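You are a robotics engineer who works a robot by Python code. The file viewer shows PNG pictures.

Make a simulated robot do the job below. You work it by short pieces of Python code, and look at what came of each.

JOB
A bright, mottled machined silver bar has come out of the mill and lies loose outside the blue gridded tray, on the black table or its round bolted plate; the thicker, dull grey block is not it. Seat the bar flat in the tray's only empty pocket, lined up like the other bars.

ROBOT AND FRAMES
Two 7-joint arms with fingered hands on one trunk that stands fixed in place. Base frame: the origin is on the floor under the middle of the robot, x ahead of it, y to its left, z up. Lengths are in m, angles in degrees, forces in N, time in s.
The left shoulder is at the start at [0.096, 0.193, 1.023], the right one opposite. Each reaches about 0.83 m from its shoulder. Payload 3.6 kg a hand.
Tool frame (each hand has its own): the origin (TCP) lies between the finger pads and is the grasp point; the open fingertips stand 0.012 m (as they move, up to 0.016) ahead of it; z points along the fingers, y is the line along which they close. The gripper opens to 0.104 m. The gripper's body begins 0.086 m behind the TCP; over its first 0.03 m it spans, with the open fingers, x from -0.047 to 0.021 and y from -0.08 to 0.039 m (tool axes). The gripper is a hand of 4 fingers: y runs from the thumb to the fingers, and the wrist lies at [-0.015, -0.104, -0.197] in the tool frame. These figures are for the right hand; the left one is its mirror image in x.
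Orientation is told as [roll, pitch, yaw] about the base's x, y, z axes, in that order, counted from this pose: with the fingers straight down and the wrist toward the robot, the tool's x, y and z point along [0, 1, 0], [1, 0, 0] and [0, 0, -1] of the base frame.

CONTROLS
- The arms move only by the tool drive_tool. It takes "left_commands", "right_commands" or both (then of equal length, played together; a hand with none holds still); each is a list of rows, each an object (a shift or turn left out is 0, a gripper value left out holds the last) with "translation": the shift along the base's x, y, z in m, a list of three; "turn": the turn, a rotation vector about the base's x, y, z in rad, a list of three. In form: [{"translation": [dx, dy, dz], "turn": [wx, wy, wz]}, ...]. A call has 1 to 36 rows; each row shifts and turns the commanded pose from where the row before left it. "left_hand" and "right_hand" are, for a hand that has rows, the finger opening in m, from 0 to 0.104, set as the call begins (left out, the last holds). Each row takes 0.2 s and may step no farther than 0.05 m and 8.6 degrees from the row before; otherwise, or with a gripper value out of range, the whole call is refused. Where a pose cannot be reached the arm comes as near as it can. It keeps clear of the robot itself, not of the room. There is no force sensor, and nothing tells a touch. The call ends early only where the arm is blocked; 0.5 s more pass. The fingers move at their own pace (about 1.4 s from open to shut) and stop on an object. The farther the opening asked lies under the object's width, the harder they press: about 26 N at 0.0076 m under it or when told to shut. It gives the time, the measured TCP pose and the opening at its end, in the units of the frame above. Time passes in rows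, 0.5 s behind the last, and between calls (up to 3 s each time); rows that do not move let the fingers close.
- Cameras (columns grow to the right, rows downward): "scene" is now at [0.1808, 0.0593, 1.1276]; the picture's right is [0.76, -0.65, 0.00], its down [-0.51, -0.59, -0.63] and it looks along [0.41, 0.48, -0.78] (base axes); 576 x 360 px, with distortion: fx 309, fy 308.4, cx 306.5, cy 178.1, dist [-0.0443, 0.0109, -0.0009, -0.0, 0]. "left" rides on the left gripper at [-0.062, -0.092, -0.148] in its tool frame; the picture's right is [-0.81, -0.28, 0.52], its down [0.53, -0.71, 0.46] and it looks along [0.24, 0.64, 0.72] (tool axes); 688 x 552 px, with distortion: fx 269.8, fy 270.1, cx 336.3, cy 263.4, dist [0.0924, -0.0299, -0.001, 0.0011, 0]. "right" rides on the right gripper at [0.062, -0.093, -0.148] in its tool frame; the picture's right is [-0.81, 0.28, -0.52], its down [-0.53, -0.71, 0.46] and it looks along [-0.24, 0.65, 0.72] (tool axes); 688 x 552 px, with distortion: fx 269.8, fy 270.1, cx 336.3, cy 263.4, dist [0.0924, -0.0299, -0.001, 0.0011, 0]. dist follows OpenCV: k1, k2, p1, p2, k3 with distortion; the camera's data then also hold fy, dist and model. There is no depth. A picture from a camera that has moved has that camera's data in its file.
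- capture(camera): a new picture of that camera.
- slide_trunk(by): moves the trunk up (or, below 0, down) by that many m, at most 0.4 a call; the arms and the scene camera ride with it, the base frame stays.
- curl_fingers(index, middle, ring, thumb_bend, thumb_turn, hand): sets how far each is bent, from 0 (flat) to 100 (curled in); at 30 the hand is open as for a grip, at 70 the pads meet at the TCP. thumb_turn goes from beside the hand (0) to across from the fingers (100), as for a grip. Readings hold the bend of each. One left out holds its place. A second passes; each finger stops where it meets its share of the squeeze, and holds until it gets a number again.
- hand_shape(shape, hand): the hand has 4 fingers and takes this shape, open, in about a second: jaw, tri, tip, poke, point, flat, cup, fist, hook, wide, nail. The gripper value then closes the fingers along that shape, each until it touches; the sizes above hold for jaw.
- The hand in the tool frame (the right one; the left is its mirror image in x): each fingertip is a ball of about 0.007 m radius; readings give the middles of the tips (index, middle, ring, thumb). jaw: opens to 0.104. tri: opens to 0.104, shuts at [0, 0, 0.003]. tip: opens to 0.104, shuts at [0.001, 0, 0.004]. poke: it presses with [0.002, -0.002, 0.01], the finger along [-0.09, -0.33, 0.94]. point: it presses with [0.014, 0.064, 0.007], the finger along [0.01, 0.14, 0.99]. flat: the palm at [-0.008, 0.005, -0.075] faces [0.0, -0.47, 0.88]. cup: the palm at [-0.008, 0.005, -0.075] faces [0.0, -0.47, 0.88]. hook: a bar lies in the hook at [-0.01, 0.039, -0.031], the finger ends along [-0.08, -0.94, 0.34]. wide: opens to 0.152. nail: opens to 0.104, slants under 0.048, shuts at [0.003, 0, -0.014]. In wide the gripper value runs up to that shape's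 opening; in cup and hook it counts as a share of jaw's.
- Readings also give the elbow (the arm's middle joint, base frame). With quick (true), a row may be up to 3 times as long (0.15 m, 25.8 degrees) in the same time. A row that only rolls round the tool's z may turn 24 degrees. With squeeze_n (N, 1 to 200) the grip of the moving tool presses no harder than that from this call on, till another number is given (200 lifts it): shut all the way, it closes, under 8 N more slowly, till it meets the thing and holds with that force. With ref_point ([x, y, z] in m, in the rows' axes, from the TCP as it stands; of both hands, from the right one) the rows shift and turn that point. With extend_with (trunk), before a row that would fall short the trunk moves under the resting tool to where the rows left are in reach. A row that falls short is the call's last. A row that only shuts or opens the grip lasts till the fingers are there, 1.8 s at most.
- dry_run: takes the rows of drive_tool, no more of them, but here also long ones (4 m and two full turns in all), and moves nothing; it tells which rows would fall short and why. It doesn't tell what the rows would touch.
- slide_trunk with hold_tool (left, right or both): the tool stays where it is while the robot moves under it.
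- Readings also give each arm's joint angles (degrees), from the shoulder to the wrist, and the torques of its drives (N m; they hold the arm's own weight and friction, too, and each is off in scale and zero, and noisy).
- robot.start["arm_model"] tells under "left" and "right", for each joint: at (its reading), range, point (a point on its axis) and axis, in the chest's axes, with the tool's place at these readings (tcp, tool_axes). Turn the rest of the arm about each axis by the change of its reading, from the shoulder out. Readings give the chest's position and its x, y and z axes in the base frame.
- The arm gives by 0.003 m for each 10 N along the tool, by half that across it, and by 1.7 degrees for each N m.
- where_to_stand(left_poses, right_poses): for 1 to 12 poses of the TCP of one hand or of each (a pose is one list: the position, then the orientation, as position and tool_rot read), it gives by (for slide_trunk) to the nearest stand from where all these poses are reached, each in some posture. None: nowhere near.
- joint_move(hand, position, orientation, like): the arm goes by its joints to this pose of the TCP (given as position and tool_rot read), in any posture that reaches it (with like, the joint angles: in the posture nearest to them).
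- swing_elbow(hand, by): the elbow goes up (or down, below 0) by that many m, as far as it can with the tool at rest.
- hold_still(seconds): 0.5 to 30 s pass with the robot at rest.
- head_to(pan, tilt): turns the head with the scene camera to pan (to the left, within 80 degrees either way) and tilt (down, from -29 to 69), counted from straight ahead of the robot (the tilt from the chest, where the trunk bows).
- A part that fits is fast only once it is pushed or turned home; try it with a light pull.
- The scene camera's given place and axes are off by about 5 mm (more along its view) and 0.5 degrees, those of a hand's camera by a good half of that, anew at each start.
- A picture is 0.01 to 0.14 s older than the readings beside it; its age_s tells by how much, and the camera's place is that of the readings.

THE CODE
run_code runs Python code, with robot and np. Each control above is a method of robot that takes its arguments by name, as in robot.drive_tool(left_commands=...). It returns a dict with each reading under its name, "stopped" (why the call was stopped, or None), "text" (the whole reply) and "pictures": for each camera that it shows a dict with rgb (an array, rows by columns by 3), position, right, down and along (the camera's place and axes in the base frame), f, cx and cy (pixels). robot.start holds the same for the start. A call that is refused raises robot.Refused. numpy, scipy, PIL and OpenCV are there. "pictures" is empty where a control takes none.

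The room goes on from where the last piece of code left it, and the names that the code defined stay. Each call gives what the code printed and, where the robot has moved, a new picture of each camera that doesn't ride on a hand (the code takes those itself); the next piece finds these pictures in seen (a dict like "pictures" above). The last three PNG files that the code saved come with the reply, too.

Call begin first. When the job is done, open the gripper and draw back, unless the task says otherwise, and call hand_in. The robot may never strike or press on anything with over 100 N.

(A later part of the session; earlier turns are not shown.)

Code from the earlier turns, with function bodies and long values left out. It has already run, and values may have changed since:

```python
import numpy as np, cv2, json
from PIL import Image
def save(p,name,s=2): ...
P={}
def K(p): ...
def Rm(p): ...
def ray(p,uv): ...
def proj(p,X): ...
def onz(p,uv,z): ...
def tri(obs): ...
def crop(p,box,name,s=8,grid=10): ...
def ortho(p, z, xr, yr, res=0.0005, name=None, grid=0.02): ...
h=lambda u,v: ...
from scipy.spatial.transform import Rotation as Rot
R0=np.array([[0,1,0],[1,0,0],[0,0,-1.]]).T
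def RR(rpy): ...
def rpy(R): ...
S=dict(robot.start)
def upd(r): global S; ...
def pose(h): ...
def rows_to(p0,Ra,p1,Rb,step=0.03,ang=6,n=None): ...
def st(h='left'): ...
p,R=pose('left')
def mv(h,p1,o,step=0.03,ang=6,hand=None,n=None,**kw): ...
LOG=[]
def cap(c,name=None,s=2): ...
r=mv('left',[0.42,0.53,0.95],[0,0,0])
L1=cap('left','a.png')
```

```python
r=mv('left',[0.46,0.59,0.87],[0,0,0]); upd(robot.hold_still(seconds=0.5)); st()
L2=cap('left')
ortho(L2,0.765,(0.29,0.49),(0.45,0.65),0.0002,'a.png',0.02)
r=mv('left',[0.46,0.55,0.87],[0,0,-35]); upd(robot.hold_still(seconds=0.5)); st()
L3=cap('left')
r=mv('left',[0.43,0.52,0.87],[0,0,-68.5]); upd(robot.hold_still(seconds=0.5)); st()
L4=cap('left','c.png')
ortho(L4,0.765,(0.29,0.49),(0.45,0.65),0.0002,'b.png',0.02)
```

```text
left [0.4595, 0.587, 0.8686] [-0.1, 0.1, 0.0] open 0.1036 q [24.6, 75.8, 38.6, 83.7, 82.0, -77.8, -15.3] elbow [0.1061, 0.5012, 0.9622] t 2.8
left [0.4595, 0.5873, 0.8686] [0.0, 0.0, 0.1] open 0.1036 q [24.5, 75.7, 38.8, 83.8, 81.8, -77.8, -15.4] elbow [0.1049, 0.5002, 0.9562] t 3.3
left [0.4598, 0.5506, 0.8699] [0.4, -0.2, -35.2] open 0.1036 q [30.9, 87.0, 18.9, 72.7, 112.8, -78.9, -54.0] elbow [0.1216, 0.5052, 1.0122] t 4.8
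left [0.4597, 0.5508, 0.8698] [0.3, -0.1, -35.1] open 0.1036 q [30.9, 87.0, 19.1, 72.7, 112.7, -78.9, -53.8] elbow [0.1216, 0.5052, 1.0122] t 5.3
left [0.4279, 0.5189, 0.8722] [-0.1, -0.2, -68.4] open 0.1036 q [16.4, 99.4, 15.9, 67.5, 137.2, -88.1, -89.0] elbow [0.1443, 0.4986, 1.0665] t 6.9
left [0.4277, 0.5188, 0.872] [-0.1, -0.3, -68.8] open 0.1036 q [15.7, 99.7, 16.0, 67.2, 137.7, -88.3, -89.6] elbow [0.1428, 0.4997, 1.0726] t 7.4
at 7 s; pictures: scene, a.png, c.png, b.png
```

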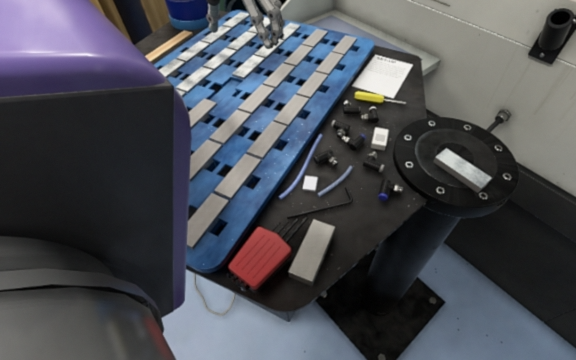

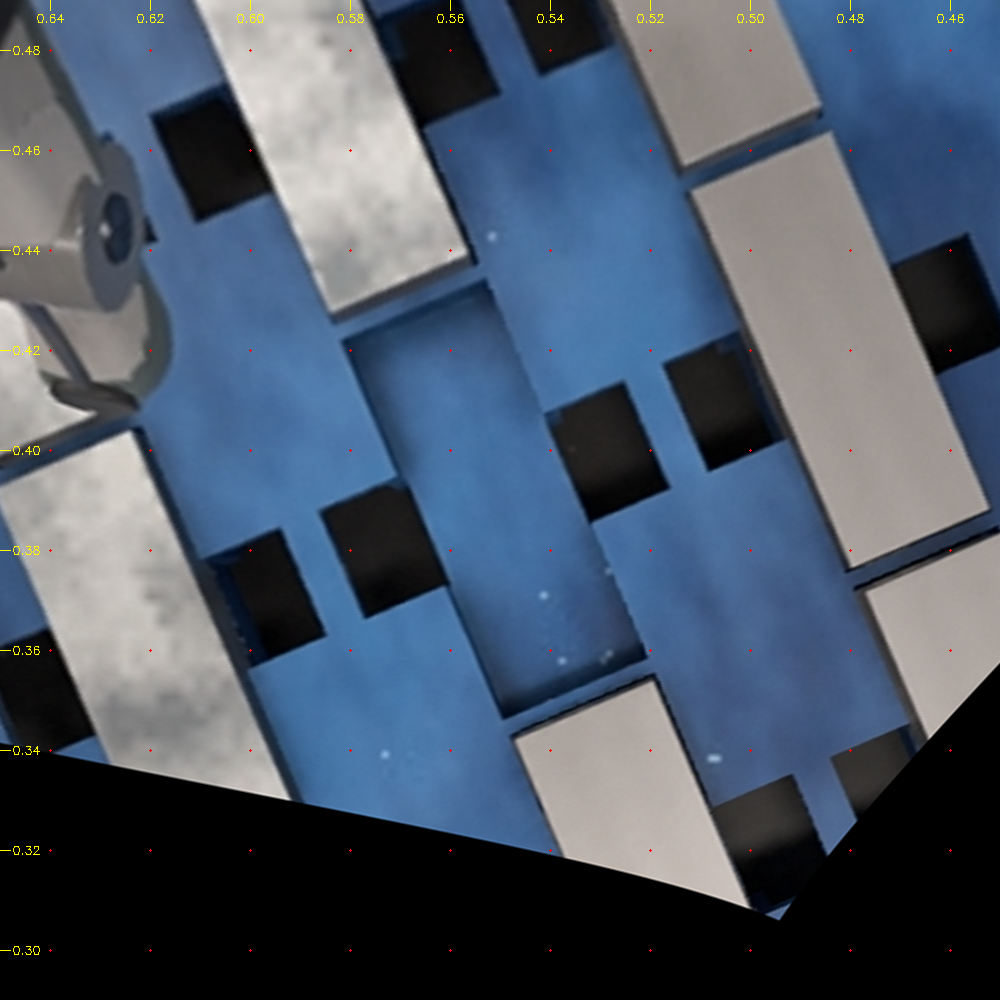

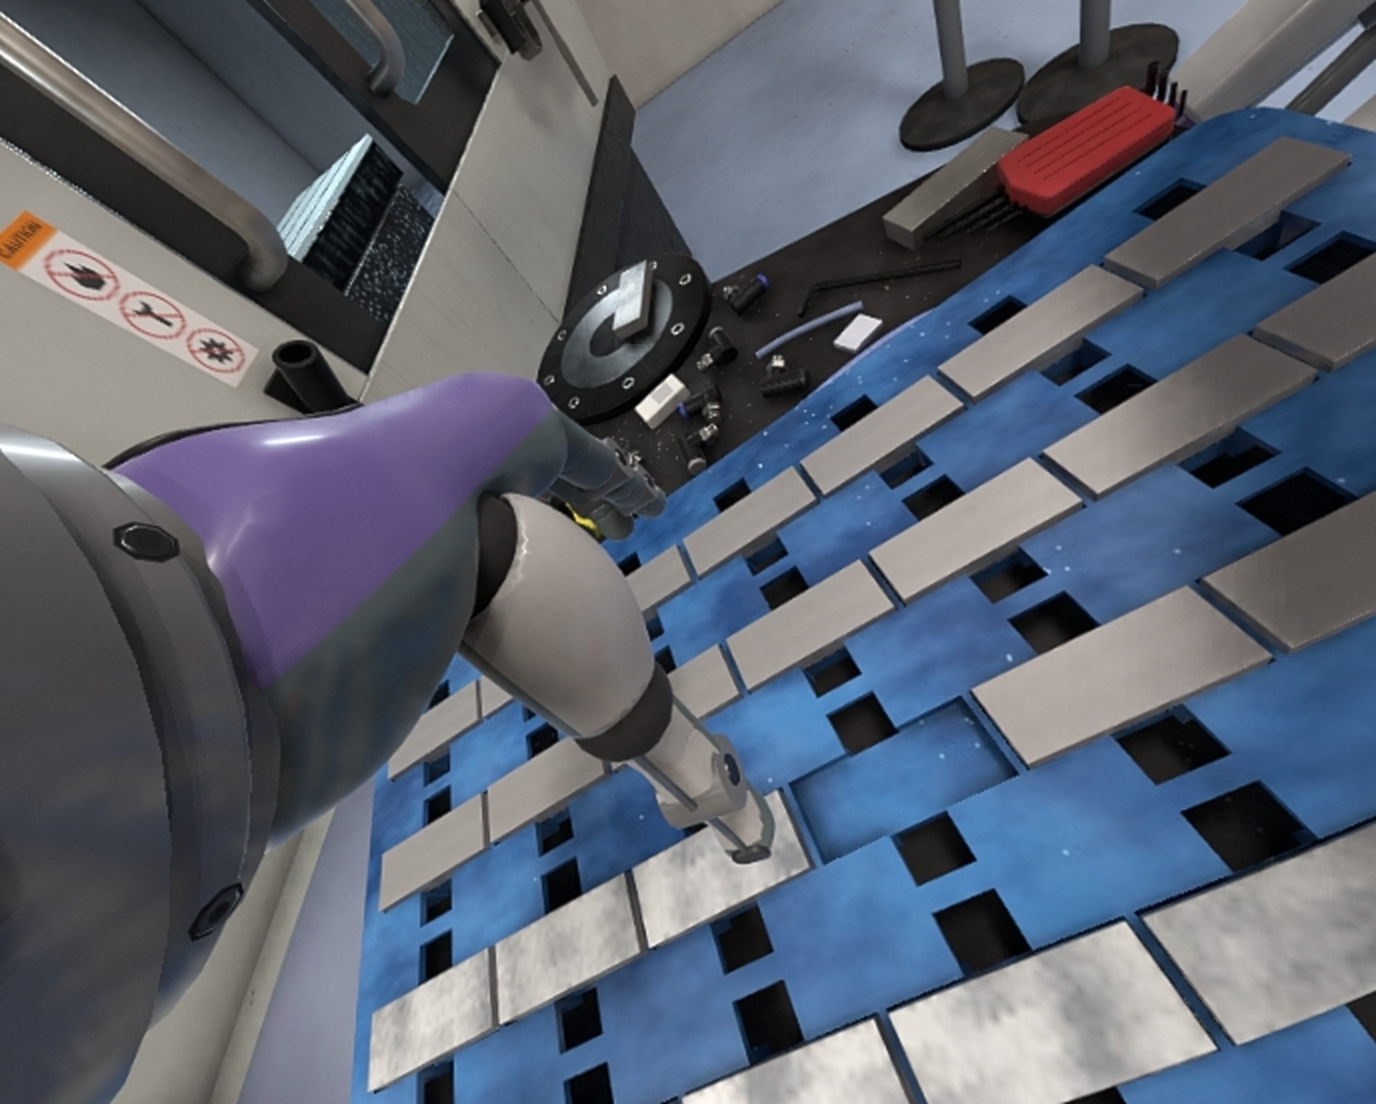

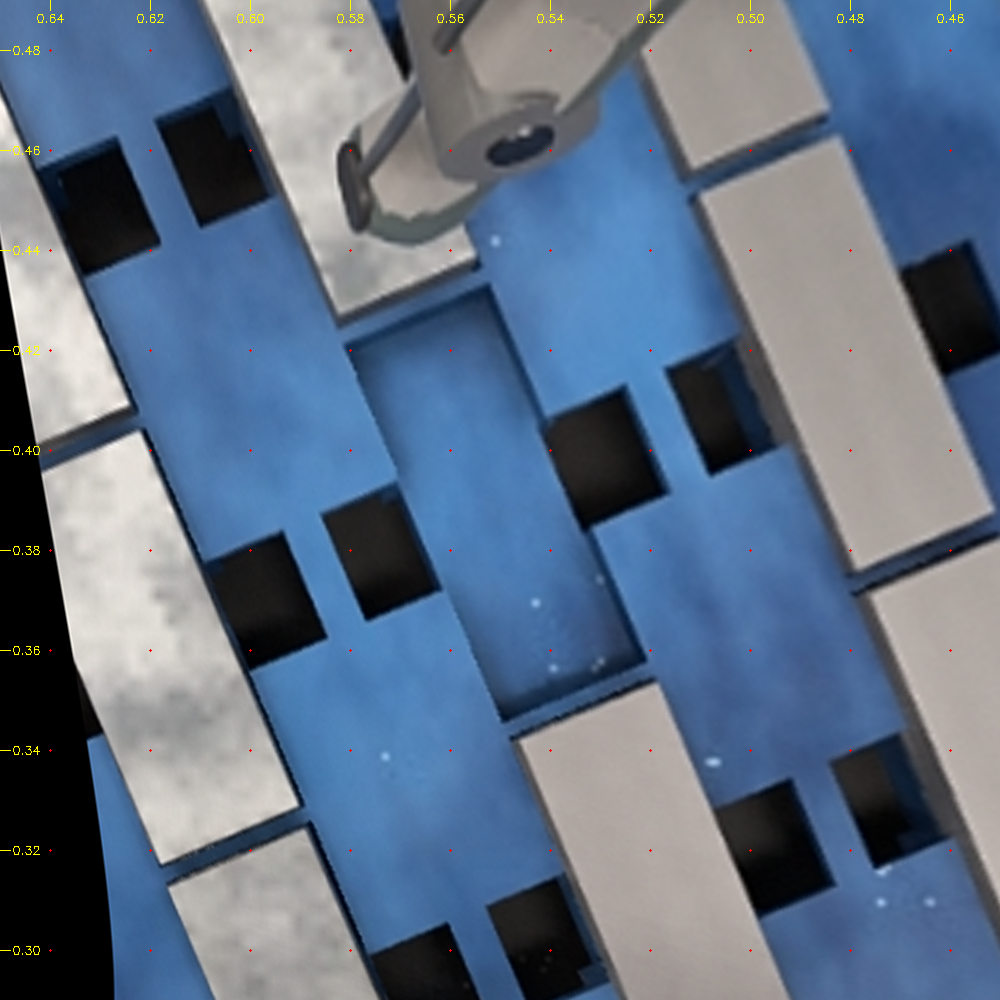

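```python
from scipy.optimize import least_squares
from scipy.ndimage import map_coordinates, gaussian_filter
def pj(p,X,Rc=None,C=None):
    Rc=Rm(p) if Rc is None else Rc; C=np.array(p['position']) if C is None else C
    Xc=(np.atleast_2d(X)-C)@Rc.T
    x=Xc[:,0]/Xc[:,2];y=Xc[:,1]/Xc[:,2];k1,k2,p1,p2,k3=p['dist'];r2=x*x+y*y
    f=1+k1*r2+k2*r2*r2+k3*r2**3
    u=(x*f+2*p1*x*y+p2*(r2+2*x*x))*p['f']+p['cx']; v=(y*f+p1*(r2+2*y*y)+2*p2*x*y)*p['fy']+p['cy']
    bad=(Xc[:,2]<0.01)|(r2>3.0); u=np.where(bad,-1000,u)
    return np.stack([u,v],1)
# geometry: cx,cy,z,ang, pu,pv, bl,bw,bh, nl,nv, pl,pw
G0=np.array([0.390,0.550,0.765,21.7,0.0865,0.0705,0.080,0.028,0.003,0.023,0.0315,0.082,0.030])
def trayR(G): 
    a=np.radians(G[3]); return np.array([[np.cos(a),-np.sin(a),0],[np.sin(a),np.cos(a),0],[0,0,1]])
def tray_pts(G):
    pu,pv,bl,bw,bh,nl,nv,pl,pw=G[4:13]
    X=[];N=[];T=[]
    for i in range(-2,4):
        for j in range(-2,3):
            c=np.array([i*pu,j*pv,0])
            for s in (-1,1):
                if (i,j)!=(0,0):
                    for t in np.linspace(-.42,.42,8): X.append(c+[t*bl,s*bw/2,bh]);N.append([0,s,0]);T.append(0)
                    for t in (-.3,0,.3): X.append(c+[s*bl/2,t*bw,bh]);N.append([s,0,0]);T.append(0)
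                else:
                    for t in (-.44,-.36,-.28,-.2,.2,.28,.36,.44): X.append(c+[t*pl,s*pw/2,0]);N.append([0,-s,0]);T.append(2)
                    for t in (-.35,-.18,0,.18,.35): X.append(c+[s*pl/2,t*pw,0]);N.append([-s,0,0]);T.append(2)
                for t in (-.3,0,.3): X.append(c+[t*nl,s*nv,0]);N.append([0,-s,0]);T.append(1)
                for s2 in (-1,1):
                    for vv in (0.023,0.027): X.append(c+[s2*nl/2,s*vv,0]);N.append([-s2,0,0]);T.append(1)
    R=trayR(G)
    return np.array(X)@R.T+G[:3],np.array(N,float)@R.T,np.array(T)
HM=np.zeros((552,688),np.uint8)
cv2.fillPoly(HM,[(np.array([(0,410),(100,440),(200,410),(480,355),(560,380),(680,480),(680,530),(640,570),(680,670),(760,750),(795,830),(770,880),(720,880),(650,830),(570,760),(470,680),(400,790),(290,860),(230,980),(130,1104),(0,1104)])/2).astype(np.int32)],1)
def lin(p): return (p['rgb'].astype(float)/255)**2.2
def find_edges(p,X,N,ch,Rc=None,C=None,w=3.0,mask=None,thr=0.01,linear=False):
    # bright inside (-N), dark outside (+N)
    uv=pj(p,X,Rc,C); Tn=np.cross(N,[0,0,1.]) if N.ndim==2 else None
    t=pj(p,X+Tn*1e-4,Rc,C)-uv; t/=np.linalg.norm(t,axis=1,keepdims=True)+1e-12
    n=np.stack([t[:,1],-t[:,0]],1); sg=np.sign(((pj(p,X+N*1e-4,Rc,C)-uv)*n).sum(1)); n*=sg[:,None]
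    H,W=p['rgb'].shape[:2]
    ok=(uv[:,0]>6)&(uv[:,0]<W-7)&(uv[:,1]>6)&(uv[:,1]<H-7)
    if mask is not None: ok&=mask[np.clip(uv[:,1],0,H-1).astype(int),np.clip(uv[:,0],0,W-1).astype(int)]==0
    im=lin(p) if linear else p['rgb'].astype(float)/255
    ss=np.arange(-w,w+.01,.1); out=np.zeros_like(uv); gs=np.zeros(len(uv))
    for c in set(ch):
        idx=np.where(ok&(ch==c))[0]
        if not len(idx): continue
        I=gaussian_filter(im[...,c],0.5); pr=0
        for dt in (-1,0,1):
            q=uv[idx,None]+ss[None,:,None]*n[idx,None]+dt*t[idx,None]
            pr=pr+map_coordinates(I,[q[...,1],q[...,0]],order=3,mode='nearest')/3
        g=-np.gradient(pr,0.1,axis=1); k=g.argmax(1); gs[idx]=g.max(1)
        out[idx]=uv[idx]+ss[k][:,None]*n[idx]
        ok[idx]&=(k>1)&(k<len(ss)-2)
    ok&=gs>thr
    return out,n,ok,gs
def campose(p,d): return Rm(p)@Rot.from_rotvec(d[3:]).as_matrix().T,np.array(p['position'])+d[:3]
def joint_fit(pics,G,D=None,its=(5,3,2,1.5),freeG=True,mask=HM):
    D=np.zeros((len(pics),6)) if D is None else D
    for w in its:
        X,N,T=tray_pts(G); E=[find_edges(p,X,N,np.where(T==0,0,2),*campose(p,d),w=w,mask=mask,thr=0.03) for p,d in zip(pics,D)]
        def f(x):
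            g=x[:13] if freeG else G; DD=x[13:].reshape(-1,6); X,N,T=tray_pts(g) if freeG else XNT; r=[]
            for p,d,(o,n,ok,gs) in zip(pics,DD,E):
                r.append(((pj(p,X[ok],*campose(p,d))-o[ok])*n[ok]).sum(1)/0.3)
                r.append(d/np.array([.002]*3+[.006]*3))
            if not freeG: r.append(x[:13]-G)
            return np.concatenate(r)
        XNT=(X,N,T)
        s=least_squares(f,np.r_[G,D.ravel()],loss='soft_l1',x_scale=np.r_[[.001]*3,.1,[.001]*9,[.001]*D.size])
        if freeG: G=s.x[:13]
        D=s.x[13:].reshape(-1,6)
    print('n',[int(e[2].sum()) for e in E],'med res px',np.median(np.abs(s.fun))*.3)
    return G,D
G,D=joint_fit([L1,L2,L3,L4],G0)
print(G);print(D)
def overlay(p,X,d=np.zeros(6),name='a.png',box=None,s=2,col=(255,0,0)):
    if box is None: box=(0,0,p['rgb'].shape[1],p['rgb'].shape[0])
    x0,y0,x1,y1=box
    im=cv2.resize(p['rgb'][y0:y1,x0:x1],None,fx=s,fy=s,interpolation=cv2.INTER_CUBIC).copy()
    for u,v in pj(p,X,*campose(p,d)):
        if x0<u<x1 and y0<v<y1: cv2.circle(im,(int((u-x0+.5)*s),int((v-y0+.5)*s)),1,col,-1)
    Image.fromarray(im).save(name)
overlay(L4,tray_pts(G)[0],D[3],'a.png',(340,280,600,500),5)
overlay(L2,tray_pts(G)[0],D[1],'b.png',(340,280,600,500),5)
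```

```text
n [614, 523, 516, 549] med res px 0.10781199282361464
[ 0.3898  0.5509  0.759  23.0965  0.0873  0.0761  0.0821  0.0303  0.0044
  0.024   0.0339  0.0841  0.0325]
[[-0.001   0.0003  0.0002 -0.0083  0.0056 -0.0014]
 [ 0.0001  0.0001 -0.0013 -0.0032  0.0035 -0.0017]
 [ 0.0004 -0.0002  0.0007 -0.0012  0.0041  0.0004]
 [ 0.0005 -0.0002  0.0002  0.0027  0.0057  0.0041]]
at 7 s; pictures: a.png, b.png
```

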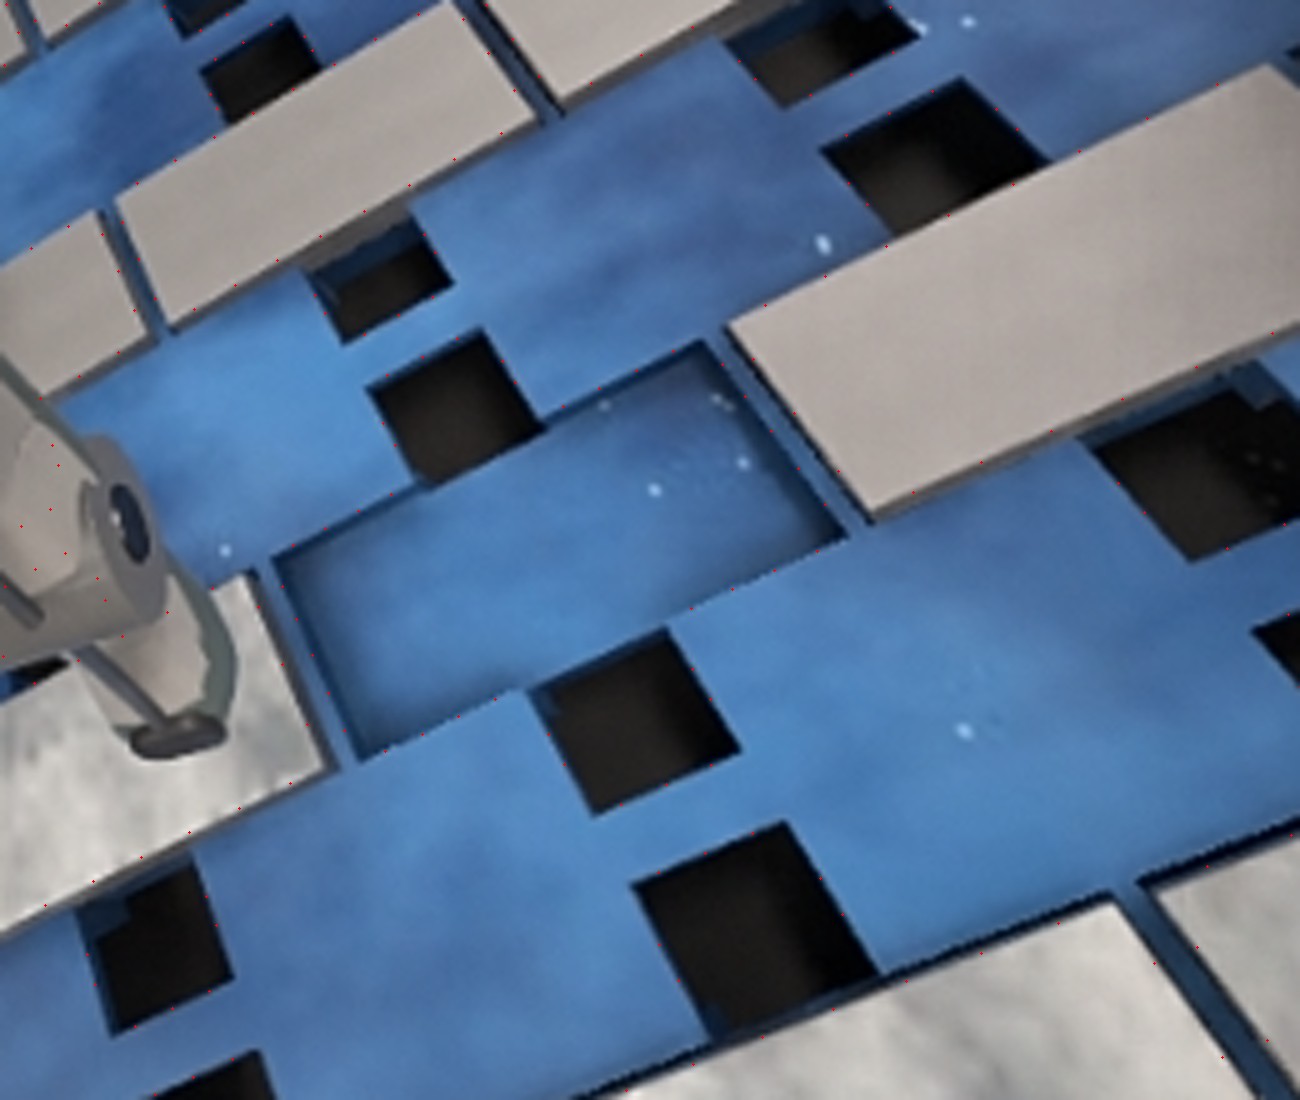

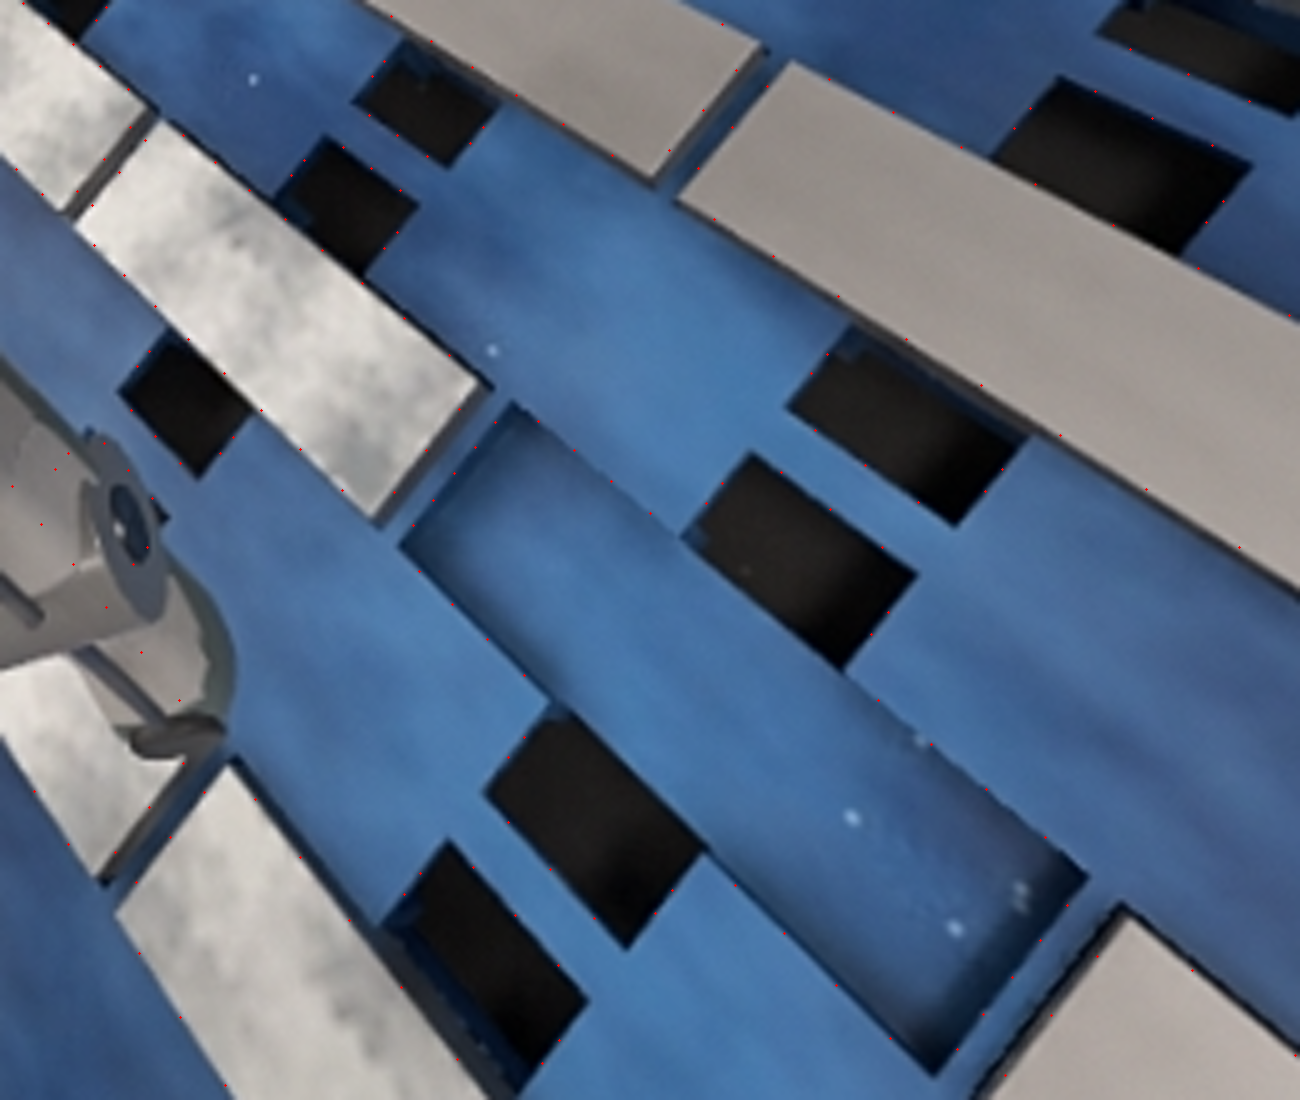

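```python
def hold(t=0.5): return upd(robot.hold_still(seconds=t))
def grip(o,h='left',n=1,**kw):
    r=upd(robot.drive_tool(**{h+'_commands':[{'translation':[0,0,0]}]*n,h+'_hand':o},**kw))
    print('open',S[h+'_opening'],S[h+'_shape'],'bend',S[h+'_bend'],'tips',S[h+'_fingertips']); return r
mv('left',[0.45,0.40,0.90],[0,0,-30]); hold()
L5=cap('left')
ims=[]
for sh in ['tri','tip','nail']:
    upd(robot.hand_shape(shape=sh,hand='left')); print(sh,S['left_bend'],S['left_fingertips'])
    grip(0.045); grip(0.030)
    a=cap('left'); b=cap('scene')
    uv=pj(b,[S['left_position']])[0].astype(int)
    A=cv2.resize(a['rgb'][220:440,230:450],None,fx=2.5,fy=2.5,interpolation=cv2.INTER_CUBIC)
    y0=max(0,uv[1]-80); B=cv2.resize(b['rgb'][y0:y0+110,uv[0]-55:uv[0]+55],(550,550),interpolation=cv2.INTER_CUBIC)
    ims.append(np.vstack([A,B]))
Image.fromarray(np.hstack(ims)).save('a.png')
```

```text
left [0.4501, 0.4004, 0.8996] [0.1, 0.3, -29.9] open 0.1036 q [27.7, 77.8, 34.0, 110.0, 95.4, -81.6, -13.7] elbow [0.1122, 0.5006, 0.9701] t 9.2
tri [31.0, 30.0, 92.0, 30.0, 97.0] [[-0.0092, 0.058, 0.0031], [0.0092, 0.0594, 0.0042], [0.0254, -0.0071, -0.0508], [-0.0002, -0.058, 0.0018]]
open 0.0431 tri bend [54.0, 54.0, 95.0, 53.0, 100.0] tips [[-0.0073, 0.0274, 0.0034], [0.0088, 0.029, 0.0024], [0.025, -0.0068, -0.0548], [0.0, -0.0283, 0.0042]]
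open 0.0287 tri bend [60.0, 60.0, 95.0, 59.0, 100.0] tips [[-0.0092, 0.0202, 0.0036], [0.0092, 0.021, 0.0029], [0.025, -0.0077, -0.0561], [0.001, -0.0203, 0.0026]]
tip [30.0, 91.0, 95.0, 33.0, 98.0] [[-0.0003, 0.0599, 0.0018], [0.0092, -0.0041, -0.0427], [0.0252, -0.0078, -0.0557], [0.0007, -0.0588, 0.002]]
open 0.0427 tip bend [54.0, 93.0, 95.0, 53.0, 100.0] tips [[-0.0004, 0.0292, 0.0044], [0.0091, -0.0036, -0.0471], [0.0252, -0.0078, -0.0557], [0.0, -0.0301, 0.0033]]
open 0.0255 tip bend [60.0, 93.0, 95.0, 60.0, 100.0] tips [[0.0, 0.0188, 0.0037], [0.0098, -0.0038, -0.0478], [0.0249, -0.0068, -0.0563], [0.0002, -0.0202, 0.0037]]
nail [30.0, 93.0, 95.0, 33.0, 98.0] [[-0.0001, 0.0578, 0.0021], [0.009, -0.0044, -0.0471], [0.0251, -0.0063, -0.0549], [0.0007, -0.0586, 0.0022]]
open 0.0449 nail bend [62.0, 93.0, 95.0, 40.0, 100.0] tips [[-0.0008, 0.0297, -0.0143], [0.009, -0.0044, -0.0471], [0.0254, -0.0063, -0.056], [-0.0005, -0.0308, -0.0151]]
open 0.0306 nail bend [71.0, 93.0, 95.0, 50.0, 100.0] tips [[-0.0019, 0.0219, -0.0136], [0.009, -0.0044, -0.0471], [0.0243, -0.0067, -0.0548], [-0.0017, -0.0232, -0.0147]]
at 21 s; pictures: scene, a.png
```

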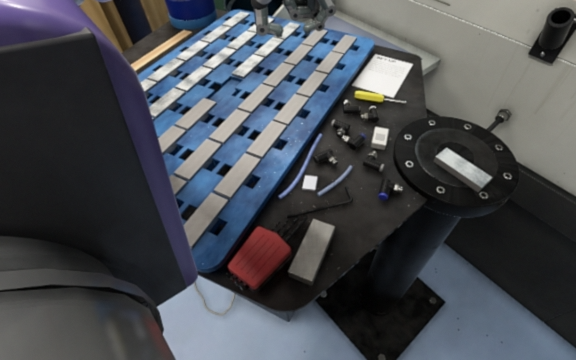

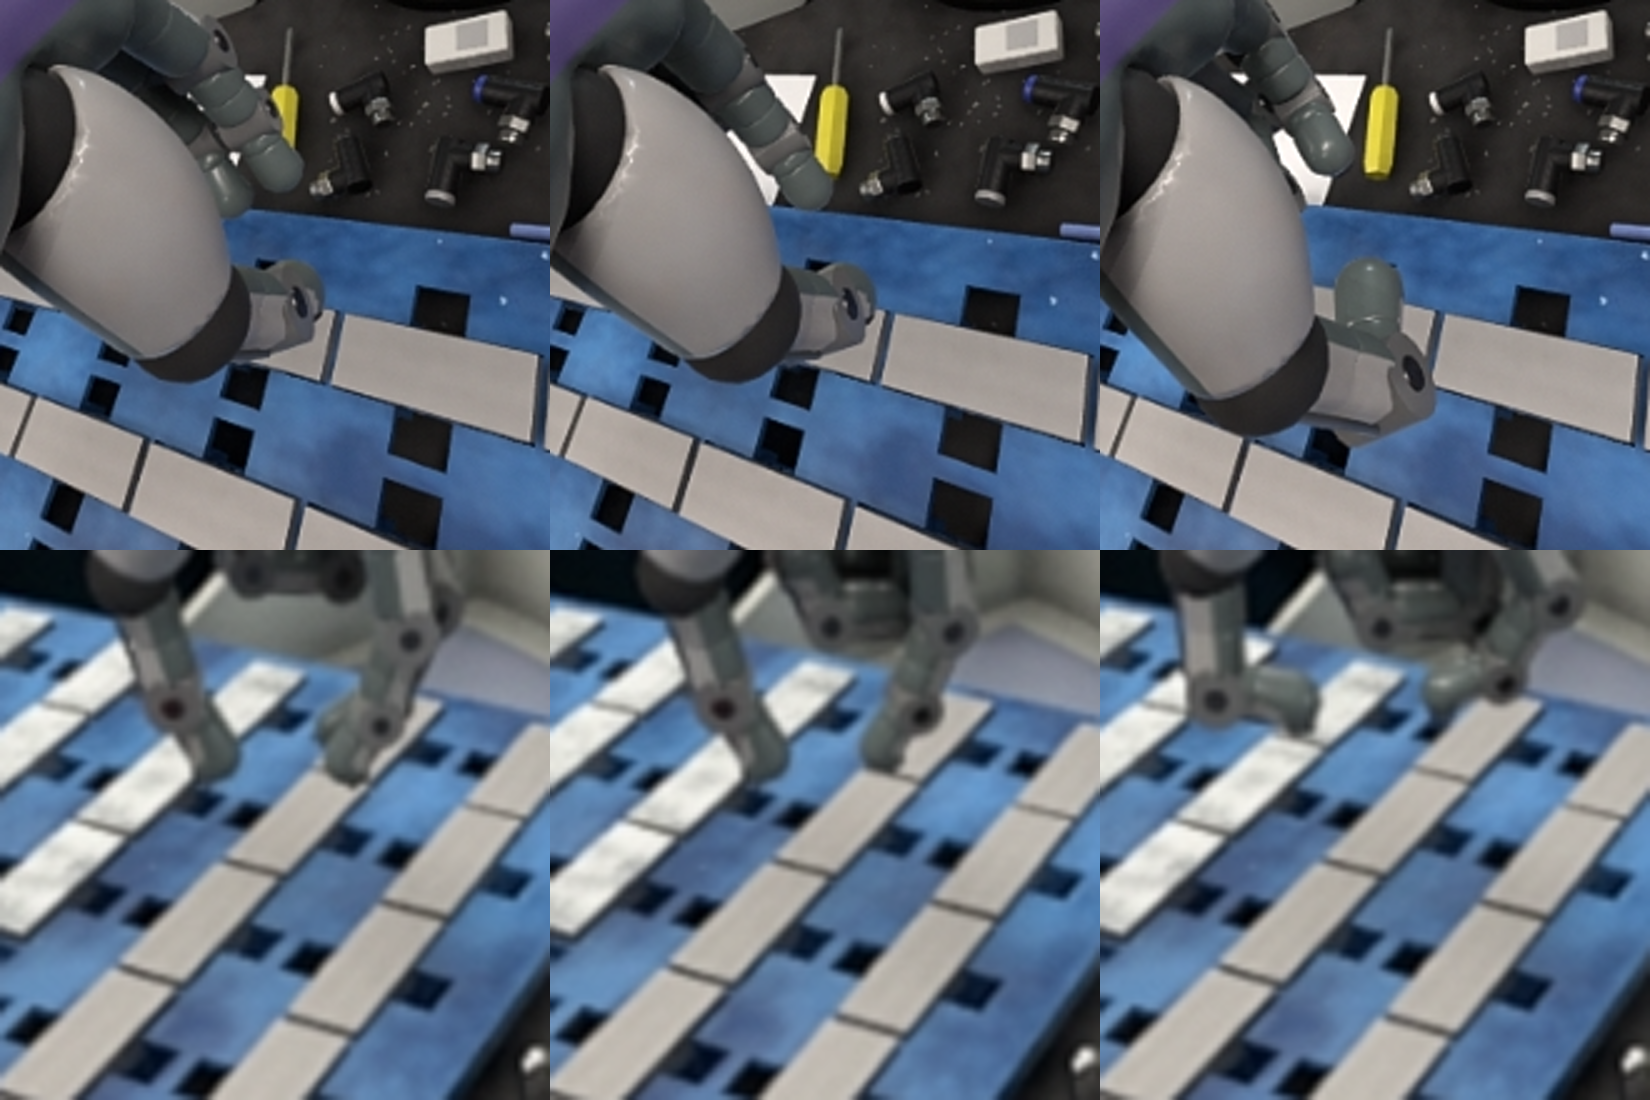

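```python
upd(robot.hand_shape(shape='tip',hand='left')); grip(0.05)
HM2=np.zeros((552,688),np.uint8)
cv2.fillPoly(HM2,[(np.array([(0,410),(100,440),(200,410),(480,355),(560,380),(680,480),(720,600),(760,680),(760,770),(660,800),(570,780),(470,680),(400,790),(290,860),(230,980),(130,1104),(0,1104)])/2).astype(np.int32)],1)
HM=np.maximum(HM,HM2)
CAL=[L1,L2,L3,L4,L5]
for pos,o in [([0.50,0.50,1.0],[0,0,-30]),([0.42,0.56,0.98],[0,0,-68]),([0.39,0.55,0.84],[0,0,-67]),([0.40,0.46,0.86],[12,0,-60]),([0.36,0.56,0.86],[0,-14,-20]),([0.42,0.56,0.86],[0,8,20]),([0.46,0.48,0.85],[0,0,0])]:
    mv('left',pos,o); hold(0.7); CAL.append(cap('left'))
def calib(pics,G):
    # per-picture PnP in the tray frame, then hand-eye + scale
    _,D=None,[]
    out=[]
    for p in pics:
        g,d=joint_fit([p],G,its=(6,3,1.5),freeG=False); D.append(d[0])
    return np.array(D)
D=calib(CAL,G); print(D)
```

```text
open 0.0477 tip bend [52.0, 93.0, 95.0, 51.0, 100.0] tips [[-0.0004, 0.0308, 0.0039], [0.009, -0.0044, -0.0471], [0.0243, -0.0067, -0.0548], [0.0003, -0.0319, 0.0022]]
left [0.5022, 0.4978, 0.9987] [-0.1, 0.3, -30.0] open 0.049 q [18.8, 107.3, 29.9, 71.0, 125.8, -76.9, -39.8] elbow [0.1531, 0.4869, 1.114] t 25.3
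left [0.4196, 0.5608, 0.981] [0.0, -0.3, -67.8] open 0.049 q [4.4, 109.6, 34.7, 42.9, 139.3, -107.6, -92.4] elbow [0.1813, 0.4812, 1.1103] t 27.8
left [0.3906, 0.5476, 0.8395] [0.0, -0.2, -67.0] open 0.049 q [14.1, 85.8, 32.2, 67.5, 120.3, -97.0, -87.3] elbow [0.1177, 0.5065, 1.0068] t 29.9
left [0.3984, 0.4607, 0.8614] [12.1, 0.5, -59.8] open 0.049 q [15.5, 66.3, 51.2, 104.6, 100.6, -93.3, -60.2] elbow [0.0785, 0.4856, 0.9176] t 31.8
left [0.3603, 0.5609, 0.8598] [-0.3, -14.4, -19.8] open 0.049 q [13.8, 54.5, 68.1, 93.6, 93.0, -91.1, -42.7] elbow [0.0433, 0.4604, 0.8722] t 34.6
left [0.4202, 0.5608, 0.8588] [-0.1, 7.8, 19.9] open 0.049 q [10.1, 73.3, 50.9, 98.7, 70.2, -86.3, 13.9] elbow [0.0831, 0.4996, 0.9536] t 37.3
left [0.4604, 0.4799, 0.8503] [0.5, 0.2, -0.4] open 0.049 q [9.5, 73.6, 45.1, 108.4, 76.3, -73.7, 6.2] elbow [0.0835, 0.4976, 0.9536] t 39.2
n [614] med res px 0.10152599686268782
n [523] med res px 0.10232461239081807
n [516] med res px 0.18714331037788548
n [549] med res px 0.10633247757168836
n [403] med res px 0.10277537997102652
n [518] med res px 0.10533007559348305
n [0] med res px 0.0
n [560] med res px 0.10514871369831558
n [526] med res px 0.10277552752251892
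n [562] med res px 0.10471161394324123
n [584] med res px 0.10970778622260659
n [398] med res px 0.1032858108935036
[[-0.0011  0.0003  0.0002 -0.0083  0.0056 -0.0014]
 [ 0.0001  0.0001 -0.0012 -0.0032  0.0035 -0.0017]
 [ 0.0004 -0.0002  0.0007 -0.0012  0.0041  0.0004]
 [ 0.0005 -0.0002  0.0002  0.0027  0.0058  0.0041]
 [ 0.0001 -0.0022  0.001  -0.0032  0.0027  0.001 ]
 [-0.0002 -0.0004  0.0006 -0.0027  0.0045  0.0001]
 [ 0.      0.      0.      0.      0.      0.    ]
 [ 0.0001 -0.0011 -0.0012  0.0028  0.006  -0.0009]
 [-0.0004 -0.002  -0.0009  0.0016  0.0054  0.0012]
 [-0.0023 -0.0006 -0.0006 -0.0003  0.0036 -0.0008]
 [-0.0016 -0.0023 -0.0002 -0.0051 -0.0019  0.0006]
 [ 0.0005 -0.0011 -0.0002 -0.0044  0.0038 -0.0011]]
at 40 s; pictures: scene
```

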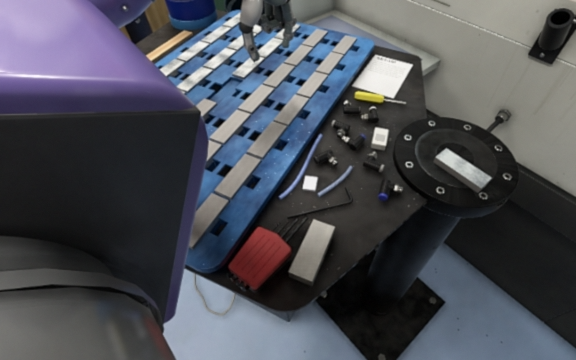

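```python
save(CAL[6],'a.png',1); print({k:v for k,v in CAL[6].items() if k!='rgb'})
good=[i for i in range(len(CAL)) if i!=6]
def he_res(x):
    dc,dr,T,w,s=x[:3],x[3:6],x[6:9],x[9:12],x[12]; r=[]
    for i in good:
        p=CAL[i]; Rv,Cv=campose(p,D[i])  # visual pose in model world
        W=Rot.from_rotvec(w).as_matrix()
        Cw=G[:3]+T+(1+s)*W@(Cv-G[:3]); Rw=Rv@W.T
        Rn=Rm(p); Cp=p['position']+Rn.T@dc; Rp=Rot.from_rotvec(dr).as_matrix()@Rn
        r.append((Cw-Cp)/0.0008); r.append(Rot.from_matrix(Rw.T@Rp).as_rotvec()/0.002)
    r.append(dc/0.003); r.append(dr/0.005); r.append(w[:2]/0.002)
    return np.concatenate(r)
s=least_squares(he_res,np.zeros(13)); HE=s.x
cov=np.linalg.inv(s.jac.T@s.jac)
print(HE); print(np.sqrt(np.diag(cov))); print(s.fun[:6*len(good)].reshape(-1,6)*np.array([.8]*3+[.1146]*3))
```

```text
{'position': array([0.3292, 0.6254, 1.1307]), 'right': array([-0.8537, -0.0583, -0.5176]), 'down': array([ 0.2211,  0.8592, -0.4614]), 'along': array([ 0.4715, -0.5084, -0.7206]), 'f': 269.8, 'cx': 336.3, 'cy': 263.4, 'fy': 270.1, 'dist': array([ 0.0924, -0.0299, -0.001 ,  0.0011,  0.    ]), 'model': 'radial', 'age_s': 0.12, 'cam': 'left', 'left_position': [0.4206, 0.5621, 0.9806], 'left_tool_rot': [-0.1, -0.3, -67.7], 'right_position': [0.5382, 0.0401, 0.9929], 'right_tool_rot': [0.0, -0.1, -0.1], 'left_fingertips': [[0.0009, 0.0321, 0.0045], [0.009, -0.0044, -0.0471], [0.0243, -0.0067, -0.0548], [0.0, -0.0334, 0.0032]], 'left_opening': 0.049}
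[-0.0016  0.0007  0.      0.0002 -0.0068 -0.0002  0.0002  0.0016  0.0034
 -0.      0.0009 -0.0032 -0.0104]
[0.0011 0.001  0.0016 0.0017 0.0015 0.002  0.0006 0.0006 0.0019 0.001
 0.001  0.0026 0.0031]
[[-0.0689  1.2601 -0.3474 -0.2101  0.1546 -0.0851]
 [ 0.7627  0.3289 -0.9704  0.0843  0.0334 -0.0998]
 [ 0.3905  0.0913  1.0022  0.0193 -0.0481  0.0187]
 [ 0.0955  0.5141  0.4548  0.0456  0.0535  0.2299]
 [-0.2291 -0.3048  0.9812 -0.0587 -0.1198  0.0492]
 [-0.6037  0.2911 -0.4943 -0.034  -0.0134  0.0006]
 [ 0.1988 -0.6278 -0.5763  0.06    0.0649 -0.0558]
 [-0.2095 -0.3334 -0.6572  0.0077  0.0004  0.0089]
 [-0.4929 -0.0668  0.2739  0.1094 -0.0237  0.0118]
 [-0.6267 -1.4454  0.0193  0.0538 -0.1677 -0.0066]
 [ 0.7833  0.2927  0.3141  0.0135  0.0476 -0.0706]]
at 40 s; pictures: a.png
```

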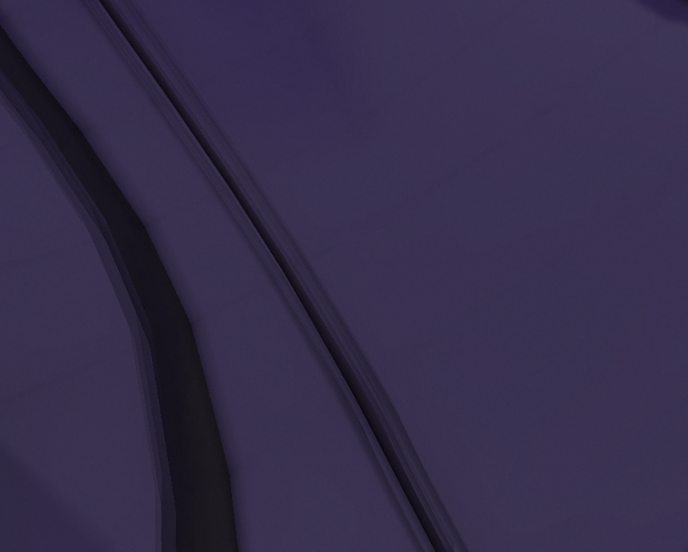

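```python
G1=G.copy(); G=G1.copy(); G[:3]+=HE[6:9]; G[3]+=np.degrees(HE[11]); G[4:]*=1+HE[12]; print(G)
def fix(p):
    q=dict(p); Rn=Rm(p); q['position']=p['position']+Rn.T@HE[:3]; Rp=Rot.from_rotvec(HE[3:6]).as_matrix()@Rn
    q['right'],q['down'],q['along']=Rp; return q
mv('right',[0.46,-0.20,0.99],[0,0,0])
mv('left',[0.48,0.40,0.90],[0,0,0])
B=[]
for pos,o in [([0.56,0.27,0.89],[0,0,0]),([0.62,0.19,0.87],[0,0,0]),([0.58,0.10,0.87],[0,0,25]),([0.558,0.134,0.85],[0,0,0])]:
    mv('left',pos,o); hold(0.7); B.append(fix(cap('left')))
save(B[-1],'a.png')
Image.fromarray(np.vstack([np.hstack([ortho(B[i+j],0.772,(0.50,0.62),(0.07,0.20),0.0002,None,0.02) for j in (0,1)]) for i in (0,2)])).save('b.png')
```

```text
[ 0.39    0.5525  0.7624 22.9111  0.0864  0.0754  0.0813  0.03    0.0044
  0.0238  0.0335  0.0832  0.0321]
right [0.4601, -0.201, 0.986] [0.1, -0.2, 0.0] open 0.1037 q [146.4, 64.8, -75.9, 130.1, -96.8, 93.3, -115.8] elbow [0.2429, -0.4603, 1.0828] t 42.1
left [0.4803, 0.3991, 0.9004] [0.3, 0.1, -0.2] open 0.049 q [12.3, 86.2, 41.6, 116.8, 78.9, -73.3, 25.1] elbow [0.1161, 0.5044, 1.0107] t 43.4
left [0.5597, 0.2694, 0.8887] [-0.3, 0.2, -0.1] open 0.049 q [-4.3, 119.9, 41.1, 113.6, 79.3, -52.3, 54.6] elbow [0.226, 0.4538, 1.1397] t 45.0
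left [0.6204, 0.1901, 0.8697] [0.0, -0.1, 0.0] open 0.049 q [-15.5, 139.0, 45.7, 102.3, 79.2, -47.2, 65.1] elbow [0.3054, 0.3817, 1.1578] t 47.0
left [0.5809, 0.1023, 0.8734] [-0.1, -0.3, 25.0] open 0.049 q [-42.5, 146.6, 85.5, 107.0, 62.1, -93.9, 97.4] elbow [0.3673, 0.3407, 1.0721] t 49.1
left [0.5572, 0.1314, 0.848] [0.4, -0.1, -0.2] open 0.0489 q [-45.3, 131.9, 84.7, 118.0, 59.4, -76.4, 74.1] elbow [0.3228, 0.4066, 1.0543] t 51.3
at 52 s; pictures: scene, a.png, b.png
```

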